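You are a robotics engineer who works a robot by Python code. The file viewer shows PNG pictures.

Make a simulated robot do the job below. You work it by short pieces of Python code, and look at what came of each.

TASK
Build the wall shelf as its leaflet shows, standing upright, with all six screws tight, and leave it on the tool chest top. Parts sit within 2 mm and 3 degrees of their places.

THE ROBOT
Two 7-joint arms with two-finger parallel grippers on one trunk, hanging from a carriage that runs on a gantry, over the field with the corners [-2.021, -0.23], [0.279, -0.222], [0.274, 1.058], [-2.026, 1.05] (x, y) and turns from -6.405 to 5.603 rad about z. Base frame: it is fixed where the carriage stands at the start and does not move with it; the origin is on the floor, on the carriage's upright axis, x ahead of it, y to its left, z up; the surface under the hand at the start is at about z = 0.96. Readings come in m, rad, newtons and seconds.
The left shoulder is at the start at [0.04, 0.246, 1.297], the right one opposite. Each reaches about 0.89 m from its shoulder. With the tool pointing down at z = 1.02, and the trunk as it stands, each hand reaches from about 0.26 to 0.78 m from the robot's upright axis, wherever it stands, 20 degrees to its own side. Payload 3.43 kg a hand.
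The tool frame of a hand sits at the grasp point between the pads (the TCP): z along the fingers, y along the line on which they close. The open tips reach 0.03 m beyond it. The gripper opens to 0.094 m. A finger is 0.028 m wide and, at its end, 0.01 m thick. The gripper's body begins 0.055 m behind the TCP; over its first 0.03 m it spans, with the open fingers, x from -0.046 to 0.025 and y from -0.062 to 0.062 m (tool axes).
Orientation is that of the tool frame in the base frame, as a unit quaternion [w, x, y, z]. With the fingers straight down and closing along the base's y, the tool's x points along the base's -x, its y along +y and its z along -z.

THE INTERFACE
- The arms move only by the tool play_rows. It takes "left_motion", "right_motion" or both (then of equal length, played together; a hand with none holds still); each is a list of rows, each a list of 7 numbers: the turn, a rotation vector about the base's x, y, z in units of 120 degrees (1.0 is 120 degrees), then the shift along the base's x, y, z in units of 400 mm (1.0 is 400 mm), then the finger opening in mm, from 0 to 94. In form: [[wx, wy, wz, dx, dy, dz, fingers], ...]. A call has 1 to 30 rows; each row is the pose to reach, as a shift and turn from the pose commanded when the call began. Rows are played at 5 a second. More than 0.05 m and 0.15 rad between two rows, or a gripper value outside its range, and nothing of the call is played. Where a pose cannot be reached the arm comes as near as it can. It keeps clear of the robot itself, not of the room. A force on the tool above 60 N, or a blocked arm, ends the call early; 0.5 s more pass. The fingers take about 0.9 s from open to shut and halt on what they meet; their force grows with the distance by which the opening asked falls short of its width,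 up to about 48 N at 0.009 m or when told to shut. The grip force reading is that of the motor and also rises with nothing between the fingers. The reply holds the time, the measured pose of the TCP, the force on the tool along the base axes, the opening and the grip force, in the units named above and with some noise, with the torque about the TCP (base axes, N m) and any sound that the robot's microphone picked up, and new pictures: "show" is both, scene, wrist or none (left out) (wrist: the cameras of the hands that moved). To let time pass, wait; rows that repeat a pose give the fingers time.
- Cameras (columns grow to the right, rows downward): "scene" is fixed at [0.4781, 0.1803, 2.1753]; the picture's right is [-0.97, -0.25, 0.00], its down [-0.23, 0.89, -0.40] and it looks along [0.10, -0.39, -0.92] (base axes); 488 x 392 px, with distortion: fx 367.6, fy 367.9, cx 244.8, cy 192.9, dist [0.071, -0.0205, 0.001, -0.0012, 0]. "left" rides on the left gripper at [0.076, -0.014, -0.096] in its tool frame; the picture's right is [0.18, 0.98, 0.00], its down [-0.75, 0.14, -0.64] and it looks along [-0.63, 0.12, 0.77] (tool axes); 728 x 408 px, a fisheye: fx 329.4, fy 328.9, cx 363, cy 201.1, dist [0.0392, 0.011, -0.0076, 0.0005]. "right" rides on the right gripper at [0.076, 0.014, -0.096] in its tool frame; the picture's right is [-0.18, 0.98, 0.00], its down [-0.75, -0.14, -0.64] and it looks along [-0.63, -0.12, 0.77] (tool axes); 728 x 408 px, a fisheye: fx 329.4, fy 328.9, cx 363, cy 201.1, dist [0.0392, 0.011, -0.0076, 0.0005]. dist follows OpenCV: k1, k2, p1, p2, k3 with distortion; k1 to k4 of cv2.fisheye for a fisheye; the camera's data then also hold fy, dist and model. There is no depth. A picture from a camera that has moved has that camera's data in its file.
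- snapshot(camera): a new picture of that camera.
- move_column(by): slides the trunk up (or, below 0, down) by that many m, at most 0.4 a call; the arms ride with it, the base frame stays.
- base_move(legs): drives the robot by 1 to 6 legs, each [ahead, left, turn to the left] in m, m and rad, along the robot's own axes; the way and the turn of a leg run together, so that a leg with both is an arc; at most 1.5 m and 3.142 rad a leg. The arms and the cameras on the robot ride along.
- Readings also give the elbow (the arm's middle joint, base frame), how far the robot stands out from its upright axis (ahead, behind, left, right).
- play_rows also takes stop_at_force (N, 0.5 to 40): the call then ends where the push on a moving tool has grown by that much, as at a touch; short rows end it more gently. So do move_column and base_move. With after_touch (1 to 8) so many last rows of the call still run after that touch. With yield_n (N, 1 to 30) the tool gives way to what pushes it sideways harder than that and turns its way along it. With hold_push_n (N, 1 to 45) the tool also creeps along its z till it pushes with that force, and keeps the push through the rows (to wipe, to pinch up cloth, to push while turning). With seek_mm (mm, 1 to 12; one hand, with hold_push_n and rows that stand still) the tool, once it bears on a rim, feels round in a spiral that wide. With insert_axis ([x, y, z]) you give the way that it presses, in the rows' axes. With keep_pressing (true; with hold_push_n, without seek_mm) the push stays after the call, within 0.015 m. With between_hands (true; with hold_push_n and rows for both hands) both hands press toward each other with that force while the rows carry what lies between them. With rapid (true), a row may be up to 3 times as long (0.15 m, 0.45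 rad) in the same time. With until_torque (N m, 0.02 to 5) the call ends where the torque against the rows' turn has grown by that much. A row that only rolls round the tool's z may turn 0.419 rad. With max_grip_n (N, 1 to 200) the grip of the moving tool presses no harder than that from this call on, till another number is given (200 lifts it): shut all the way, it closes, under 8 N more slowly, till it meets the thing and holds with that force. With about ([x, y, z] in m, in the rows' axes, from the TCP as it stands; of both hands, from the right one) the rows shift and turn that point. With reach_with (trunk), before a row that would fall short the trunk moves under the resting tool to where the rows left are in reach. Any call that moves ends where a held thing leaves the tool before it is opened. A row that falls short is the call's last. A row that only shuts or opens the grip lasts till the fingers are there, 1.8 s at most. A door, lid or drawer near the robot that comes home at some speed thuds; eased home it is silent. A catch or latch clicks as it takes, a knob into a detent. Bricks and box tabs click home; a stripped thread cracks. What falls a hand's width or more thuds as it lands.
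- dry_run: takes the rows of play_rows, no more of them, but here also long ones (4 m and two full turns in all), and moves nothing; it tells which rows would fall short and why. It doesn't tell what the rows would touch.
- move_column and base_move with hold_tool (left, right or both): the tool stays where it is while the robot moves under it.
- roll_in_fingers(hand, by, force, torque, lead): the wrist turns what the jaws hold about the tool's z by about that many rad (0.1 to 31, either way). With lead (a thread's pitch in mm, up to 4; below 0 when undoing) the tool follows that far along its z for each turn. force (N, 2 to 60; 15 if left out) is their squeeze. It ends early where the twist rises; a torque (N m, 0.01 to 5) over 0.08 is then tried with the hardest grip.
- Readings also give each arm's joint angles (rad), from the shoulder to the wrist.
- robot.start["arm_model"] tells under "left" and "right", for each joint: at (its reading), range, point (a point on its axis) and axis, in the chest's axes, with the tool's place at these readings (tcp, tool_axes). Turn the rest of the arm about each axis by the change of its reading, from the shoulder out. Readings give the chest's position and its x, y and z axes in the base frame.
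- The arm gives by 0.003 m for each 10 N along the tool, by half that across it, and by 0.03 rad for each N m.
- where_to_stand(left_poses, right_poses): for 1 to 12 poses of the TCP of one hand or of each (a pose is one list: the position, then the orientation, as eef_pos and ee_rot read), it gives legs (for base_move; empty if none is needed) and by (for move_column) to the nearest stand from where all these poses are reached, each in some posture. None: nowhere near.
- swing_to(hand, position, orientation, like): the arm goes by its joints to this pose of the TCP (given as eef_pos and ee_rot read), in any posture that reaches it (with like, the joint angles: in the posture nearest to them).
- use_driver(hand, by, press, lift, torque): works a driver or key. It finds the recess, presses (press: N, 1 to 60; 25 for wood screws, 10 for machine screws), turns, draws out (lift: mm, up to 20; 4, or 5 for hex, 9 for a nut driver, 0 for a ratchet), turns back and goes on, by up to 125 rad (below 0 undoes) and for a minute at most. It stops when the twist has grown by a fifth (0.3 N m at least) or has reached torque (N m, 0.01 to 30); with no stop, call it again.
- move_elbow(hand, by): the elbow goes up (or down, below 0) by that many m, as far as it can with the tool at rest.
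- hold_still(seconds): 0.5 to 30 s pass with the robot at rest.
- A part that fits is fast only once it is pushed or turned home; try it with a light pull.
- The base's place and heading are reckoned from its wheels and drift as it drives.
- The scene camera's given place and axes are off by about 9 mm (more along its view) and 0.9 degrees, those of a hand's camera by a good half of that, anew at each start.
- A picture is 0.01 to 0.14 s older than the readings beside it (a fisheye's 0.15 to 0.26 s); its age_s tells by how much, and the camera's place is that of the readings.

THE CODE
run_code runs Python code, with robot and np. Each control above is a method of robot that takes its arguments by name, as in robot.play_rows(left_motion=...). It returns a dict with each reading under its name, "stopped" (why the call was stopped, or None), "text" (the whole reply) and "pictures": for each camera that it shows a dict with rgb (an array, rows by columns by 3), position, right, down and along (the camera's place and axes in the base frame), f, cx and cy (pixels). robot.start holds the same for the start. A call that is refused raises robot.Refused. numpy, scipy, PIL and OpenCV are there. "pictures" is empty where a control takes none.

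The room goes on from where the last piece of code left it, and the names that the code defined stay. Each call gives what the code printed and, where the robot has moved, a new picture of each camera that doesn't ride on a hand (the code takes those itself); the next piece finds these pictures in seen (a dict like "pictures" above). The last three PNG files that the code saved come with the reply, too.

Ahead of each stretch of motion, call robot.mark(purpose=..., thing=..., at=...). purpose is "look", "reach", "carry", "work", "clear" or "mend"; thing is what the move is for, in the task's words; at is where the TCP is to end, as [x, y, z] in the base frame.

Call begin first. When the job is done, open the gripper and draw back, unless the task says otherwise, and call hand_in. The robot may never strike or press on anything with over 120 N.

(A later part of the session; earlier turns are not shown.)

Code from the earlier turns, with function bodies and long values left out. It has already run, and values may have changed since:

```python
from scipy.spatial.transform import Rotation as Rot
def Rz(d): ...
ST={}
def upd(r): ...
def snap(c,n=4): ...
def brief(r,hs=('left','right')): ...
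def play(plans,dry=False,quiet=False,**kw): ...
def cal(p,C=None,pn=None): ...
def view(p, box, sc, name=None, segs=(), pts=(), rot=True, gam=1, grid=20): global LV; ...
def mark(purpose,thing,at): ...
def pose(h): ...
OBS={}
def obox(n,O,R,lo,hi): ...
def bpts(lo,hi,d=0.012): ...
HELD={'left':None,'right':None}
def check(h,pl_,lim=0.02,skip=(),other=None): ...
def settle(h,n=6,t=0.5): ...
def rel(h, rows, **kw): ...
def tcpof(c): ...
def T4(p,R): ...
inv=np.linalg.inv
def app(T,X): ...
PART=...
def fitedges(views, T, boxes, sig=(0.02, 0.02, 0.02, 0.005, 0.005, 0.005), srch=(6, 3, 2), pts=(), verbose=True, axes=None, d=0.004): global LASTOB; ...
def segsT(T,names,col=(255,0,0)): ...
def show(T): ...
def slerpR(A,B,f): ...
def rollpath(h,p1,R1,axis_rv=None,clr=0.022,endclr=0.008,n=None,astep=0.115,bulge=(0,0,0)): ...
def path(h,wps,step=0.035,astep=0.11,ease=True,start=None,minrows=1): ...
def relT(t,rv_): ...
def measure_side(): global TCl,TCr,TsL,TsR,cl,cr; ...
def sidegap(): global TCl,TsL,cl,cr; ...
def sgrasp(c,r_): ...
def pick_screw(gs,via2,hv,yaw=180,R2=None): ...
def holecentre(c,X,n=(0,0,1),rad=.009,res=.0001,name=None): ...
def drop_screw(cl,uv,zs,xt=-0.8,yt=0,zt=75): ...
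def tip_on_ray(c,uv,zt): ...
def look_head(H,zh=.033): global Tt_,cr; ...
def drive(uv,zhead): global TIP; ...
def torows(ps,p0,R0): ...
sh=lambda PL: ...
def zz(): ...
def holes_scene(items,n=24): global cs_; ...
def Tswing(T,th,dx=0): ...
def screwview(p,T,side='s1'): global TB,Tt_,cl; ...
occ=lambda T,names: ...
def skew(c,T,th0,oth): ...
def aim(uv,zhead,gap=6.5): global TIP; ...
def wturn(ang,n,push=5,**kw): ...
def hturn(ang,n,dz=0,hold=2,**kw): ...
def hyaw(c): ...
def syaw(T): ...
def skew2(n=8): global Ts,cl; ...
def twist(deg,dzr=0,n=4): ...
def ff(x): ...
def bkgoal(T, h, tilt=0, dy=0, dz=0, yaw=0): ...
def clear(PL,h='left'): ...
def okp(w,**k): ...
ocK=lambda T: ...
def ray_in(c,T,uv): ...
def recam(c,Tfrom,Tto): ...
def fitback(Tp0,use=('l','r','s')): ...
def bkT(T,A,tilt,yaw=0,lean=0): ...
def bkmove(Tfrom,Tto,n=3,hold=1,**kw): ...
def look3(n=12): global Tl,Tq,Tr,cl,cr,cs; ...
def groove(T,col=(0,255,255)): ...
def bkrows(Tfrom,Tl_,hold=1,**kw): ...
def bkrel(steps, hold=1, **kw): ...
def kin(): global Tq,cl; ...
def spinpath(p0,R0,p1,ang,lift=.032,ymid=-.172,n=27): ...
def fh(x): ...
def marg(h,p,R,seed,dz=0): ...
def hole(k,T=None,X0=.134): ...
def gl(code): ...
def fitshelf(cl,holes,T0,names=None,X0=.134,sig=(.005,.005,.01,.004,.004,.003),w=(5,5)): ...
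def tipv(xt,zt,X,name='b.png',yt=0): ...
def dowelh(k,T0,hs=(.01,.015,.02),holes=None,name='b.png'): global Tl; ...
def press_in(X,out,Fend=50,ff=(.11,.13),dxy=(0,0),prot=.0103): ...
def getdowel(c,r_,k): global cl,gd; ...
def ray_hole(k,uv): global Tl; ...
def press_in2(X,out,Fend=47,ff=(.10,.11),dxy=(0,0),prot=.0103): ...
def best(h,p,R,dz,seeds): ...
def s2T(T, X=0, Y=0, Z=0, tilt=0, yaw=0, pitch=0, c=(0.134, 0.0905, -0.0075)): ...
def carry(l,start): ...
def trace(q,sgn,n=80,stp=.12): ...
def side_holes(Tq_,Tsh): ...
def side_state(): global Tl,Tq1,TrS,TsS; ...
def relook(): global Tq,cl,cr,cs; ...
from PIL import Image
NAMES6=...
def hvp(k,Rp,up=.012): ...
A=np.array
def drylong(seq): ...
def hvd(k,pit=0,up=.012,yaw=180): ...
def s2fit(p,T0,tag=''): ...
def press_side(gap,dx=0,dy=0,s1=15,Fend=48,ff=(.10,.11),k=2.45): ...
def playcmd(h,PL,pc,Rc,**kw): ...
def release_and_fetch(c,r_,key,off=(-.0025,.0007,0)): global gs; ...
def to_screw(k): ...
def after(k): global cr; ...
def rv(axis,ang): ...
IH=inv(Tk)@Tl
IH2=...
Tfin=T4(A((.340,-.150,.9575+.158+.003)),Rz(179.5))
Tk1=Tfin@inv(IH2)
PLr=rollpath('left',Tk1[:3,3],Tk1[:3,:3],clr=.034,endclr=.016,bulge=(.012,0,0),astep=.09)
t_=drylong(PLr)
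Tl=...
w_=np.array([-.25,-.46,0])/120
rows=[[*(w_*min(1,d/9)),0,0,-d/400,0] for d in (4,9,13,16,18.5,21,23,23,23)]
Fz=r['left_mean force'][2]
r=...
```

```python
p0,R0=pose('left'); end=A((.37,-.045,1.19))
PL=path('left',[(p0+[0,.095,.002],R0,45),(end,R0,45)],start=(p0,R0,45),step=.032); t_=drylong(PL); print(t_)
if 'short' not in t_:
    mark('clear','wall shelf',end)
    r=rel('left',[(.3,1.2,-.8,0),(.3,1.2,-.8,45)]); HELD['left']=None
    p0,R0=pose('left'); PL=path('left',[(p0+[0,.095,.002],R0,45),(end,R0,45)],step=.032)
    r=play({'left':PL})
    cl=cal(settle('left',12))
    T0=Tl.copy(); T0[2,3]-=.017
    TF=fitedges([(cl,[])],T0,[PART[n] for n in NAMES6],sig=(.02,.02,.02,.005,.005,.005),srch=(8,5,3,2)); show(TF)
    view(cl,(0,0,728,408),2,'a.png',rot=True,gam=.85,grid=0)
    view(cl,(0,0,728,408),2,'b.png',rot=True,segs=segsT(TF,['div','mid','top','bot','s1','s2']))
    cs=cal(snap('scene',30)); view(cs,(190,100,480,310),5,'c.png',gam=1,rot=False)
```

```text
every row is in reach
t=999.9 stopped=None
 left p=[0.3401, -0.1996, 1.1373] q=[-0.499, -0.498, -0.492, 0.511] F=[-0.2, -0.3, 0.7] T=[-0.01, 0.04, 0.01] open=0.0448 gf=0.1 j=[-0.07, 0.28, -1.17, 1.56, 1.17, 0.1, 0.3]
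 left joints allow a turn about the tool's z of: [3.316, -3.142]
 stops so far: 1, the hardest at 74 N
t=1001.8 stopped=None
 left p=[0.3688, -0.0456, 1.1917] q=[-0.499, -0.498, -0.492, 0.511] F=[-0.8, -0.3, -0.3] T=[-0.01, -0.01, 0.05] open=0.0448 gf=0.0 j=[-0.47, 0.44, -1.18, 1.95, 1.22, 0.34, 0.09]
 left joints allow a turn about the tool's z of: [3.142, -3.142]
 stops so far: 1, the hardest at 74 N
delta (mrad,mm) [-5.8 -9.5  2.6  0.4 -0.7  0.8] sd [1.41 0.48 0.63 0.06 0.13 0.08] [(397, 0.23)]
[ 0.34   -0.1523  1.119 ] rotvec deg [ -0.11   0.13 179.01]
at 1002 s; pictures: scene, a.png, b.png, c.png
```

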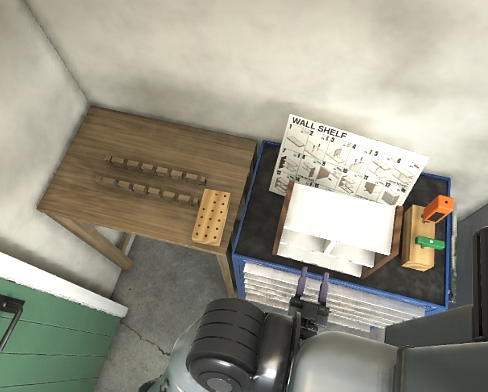

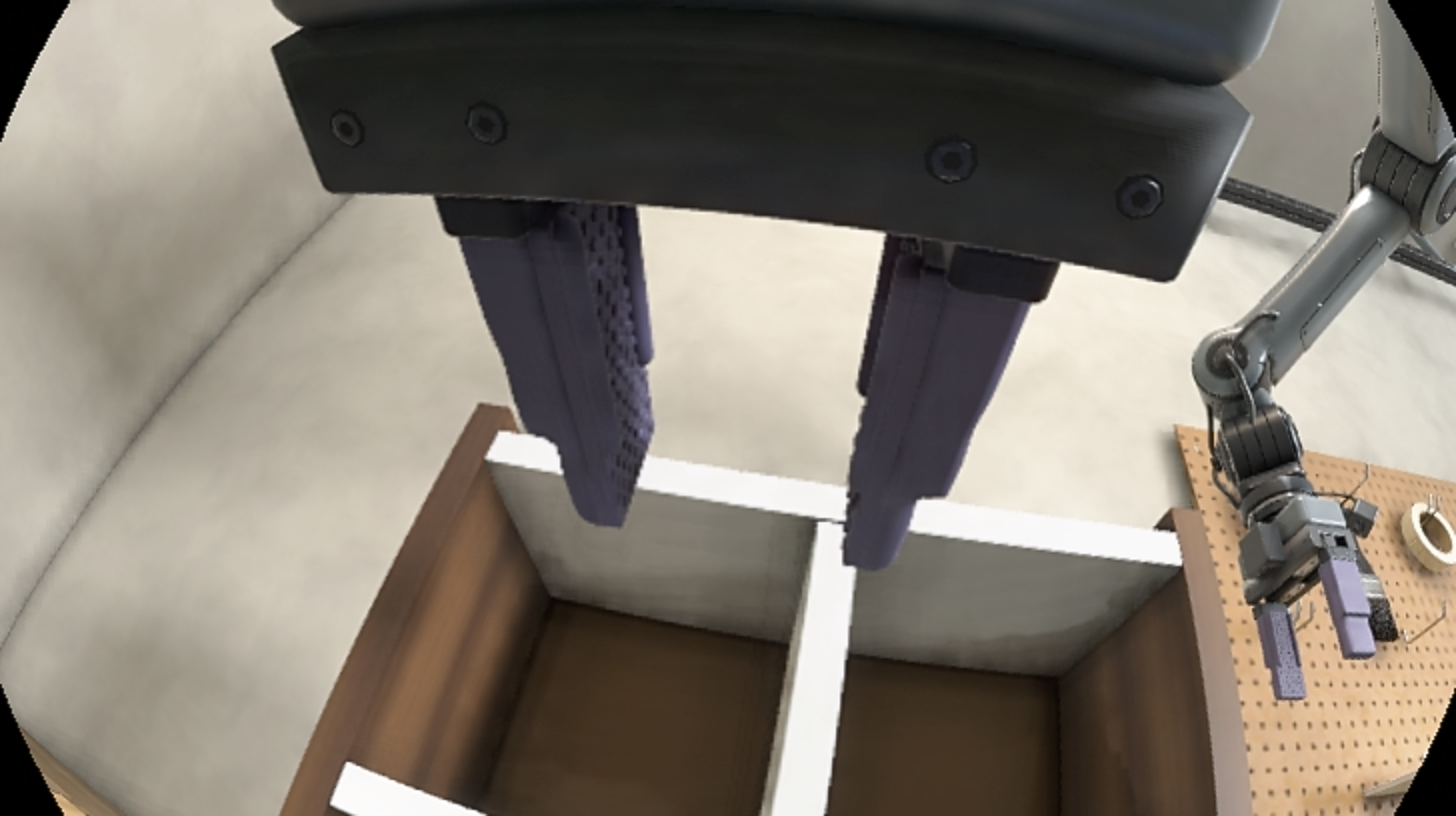

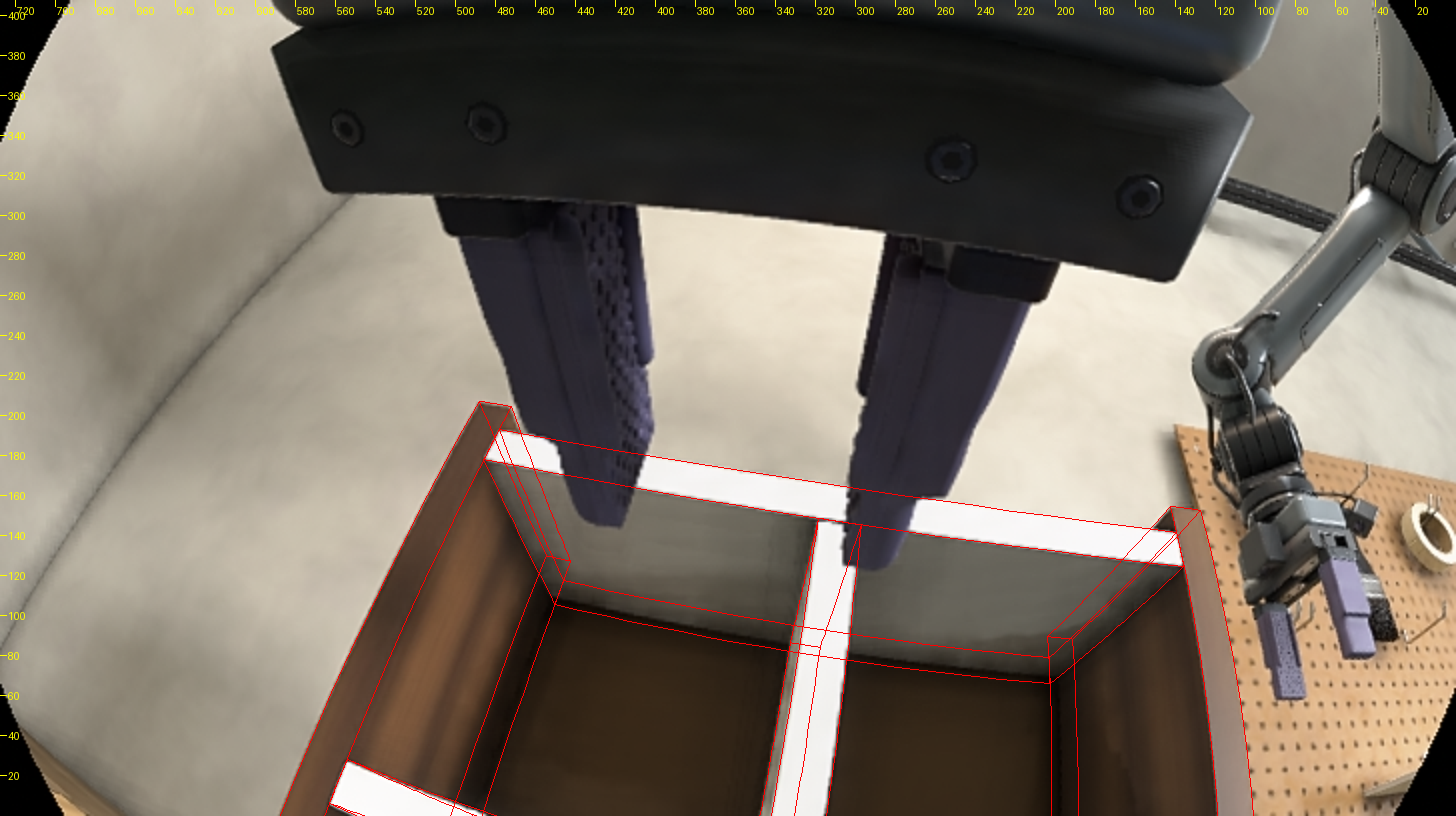

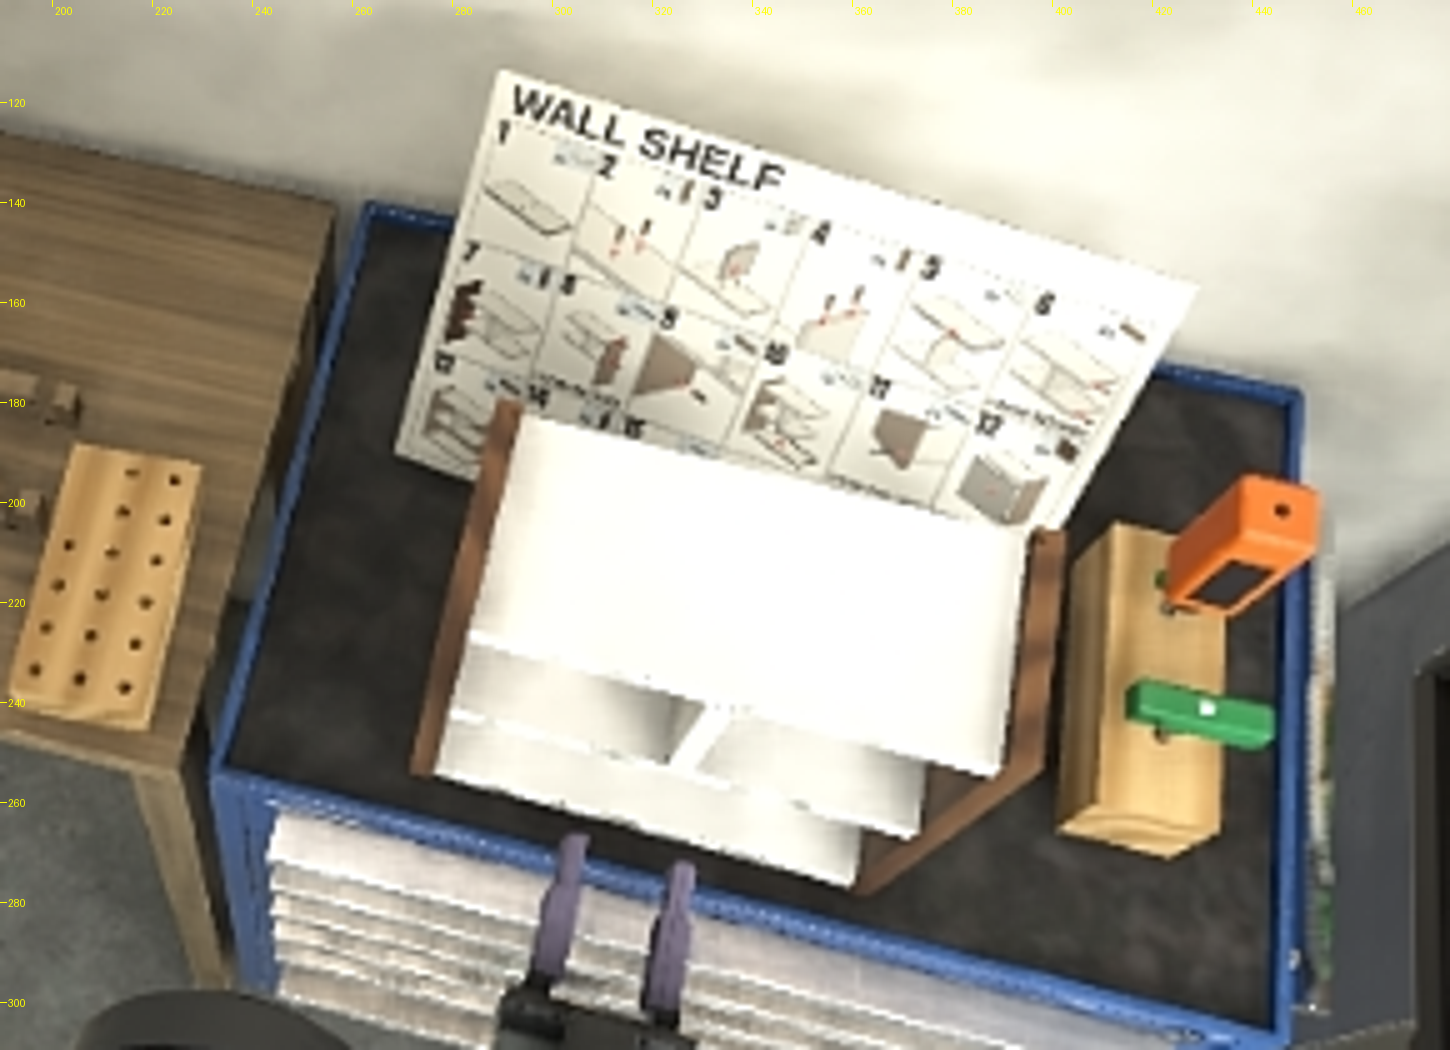

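```python
cr=cal(snap('right',12))
for n in ('s2','s1','div','top'):
    Tp=fitedges([(cl,occ(TF,[m for m in NAMES6 if m!=n]))],TF,[PART[n]],sig=(.005,.005,.005,.002,.0005,.002),srch=(2,2),verbose=False)
    c0=(np.array(PART[n][0])+np.array(PART[n][1]))/2; c0[1]=0; D=inv(TF)@Tp; print(n,np.round((app(D,c0)[0]-c0)*1000,2),np.round(np.degrees(Rot.from_matrix(D[:3,:3]).as_rotvec()),2))
ii=[view(cl,b,7,None,rot=True,gam=g,grid=0) for b,g in (((450,150,510,220),.9),((280,110,340,180),1.3),((110,95,170,165),.9))]
Image.fromarray(np.hstack([np.array(i) for i in ii])).save('a.png')
s0=robot.start['pictures']['scene']['rgb']; s1_=cs['rgb']
Image.fromarray(np.hstack([s0[80:330,170:488],s1_[80:330,170:488]])).resize((1908,750),Image.BICUBIC).save('c.png')
view(cr,(420,140,680,380),4,'b.png',rot=False,gam=.8,grid=0)
```

```text
s2 [-0.18 -0.11 -0.72] [ 0.05  0.   -0.16]
s1 [-0.1  -0.22 -0.62] [-0.06  0.12  0.18]
div [ 0.35  6.31 -1.39] [0.02 0.12 0.25]
top [-0.08  0.61  0.47] [-0.04 -0.   -0.04]
at 1002 s; pictures: a.png, c.png, b.png
```

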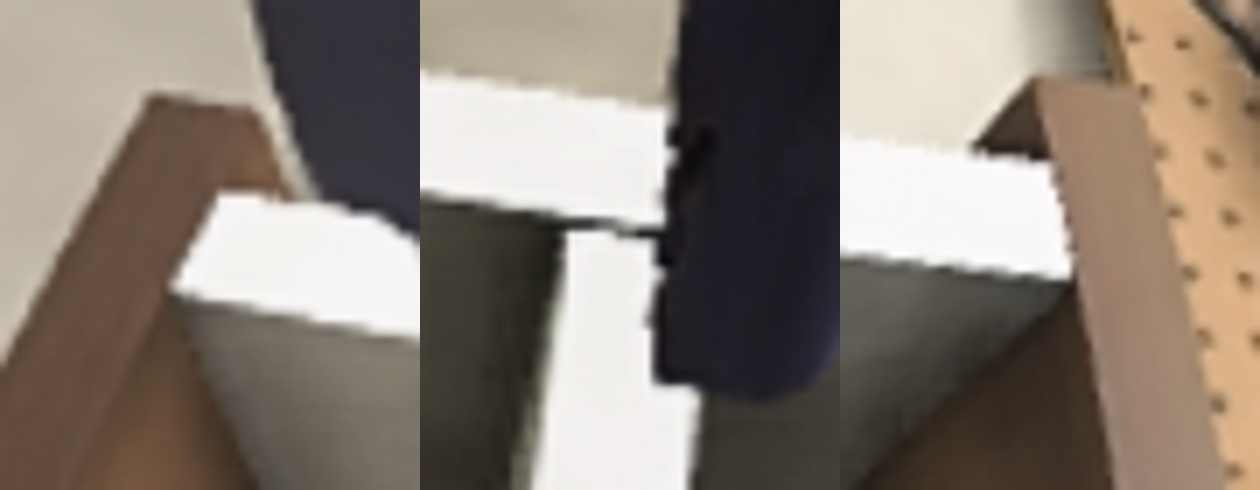

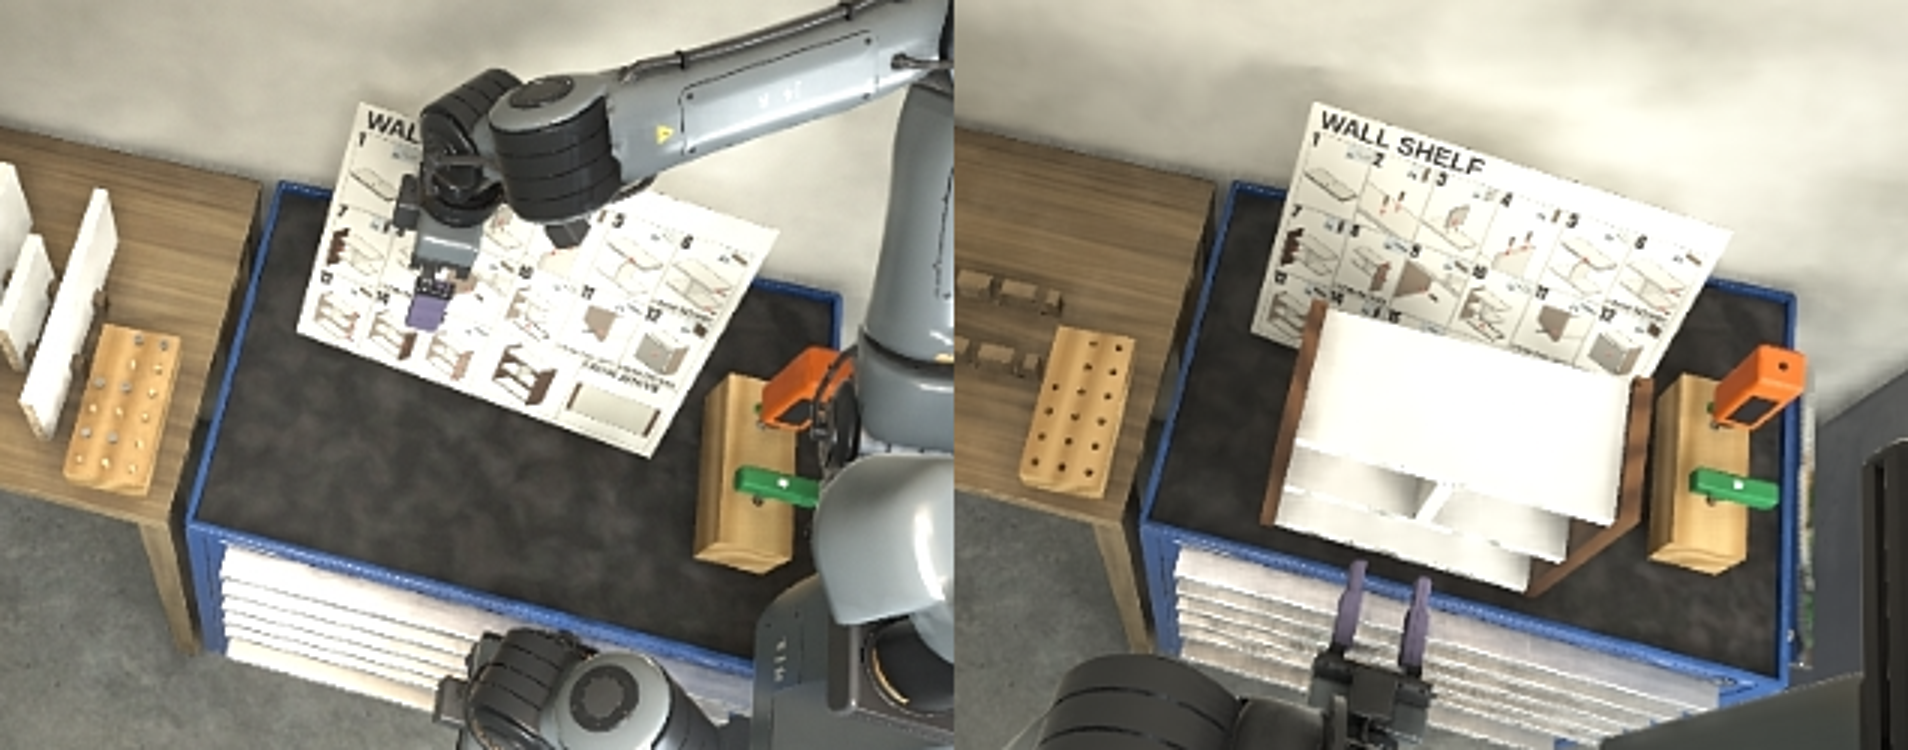

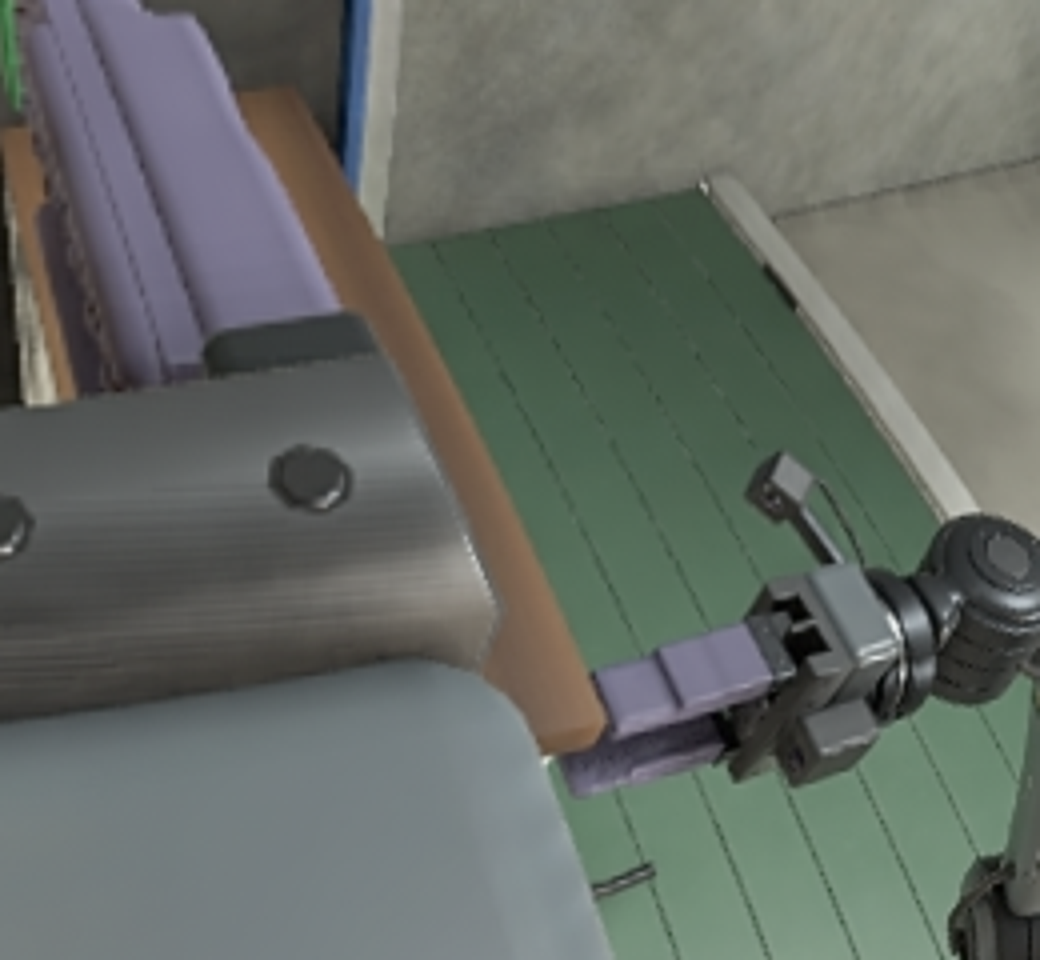

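Request:
hand_in()

```text
Handed in.
```

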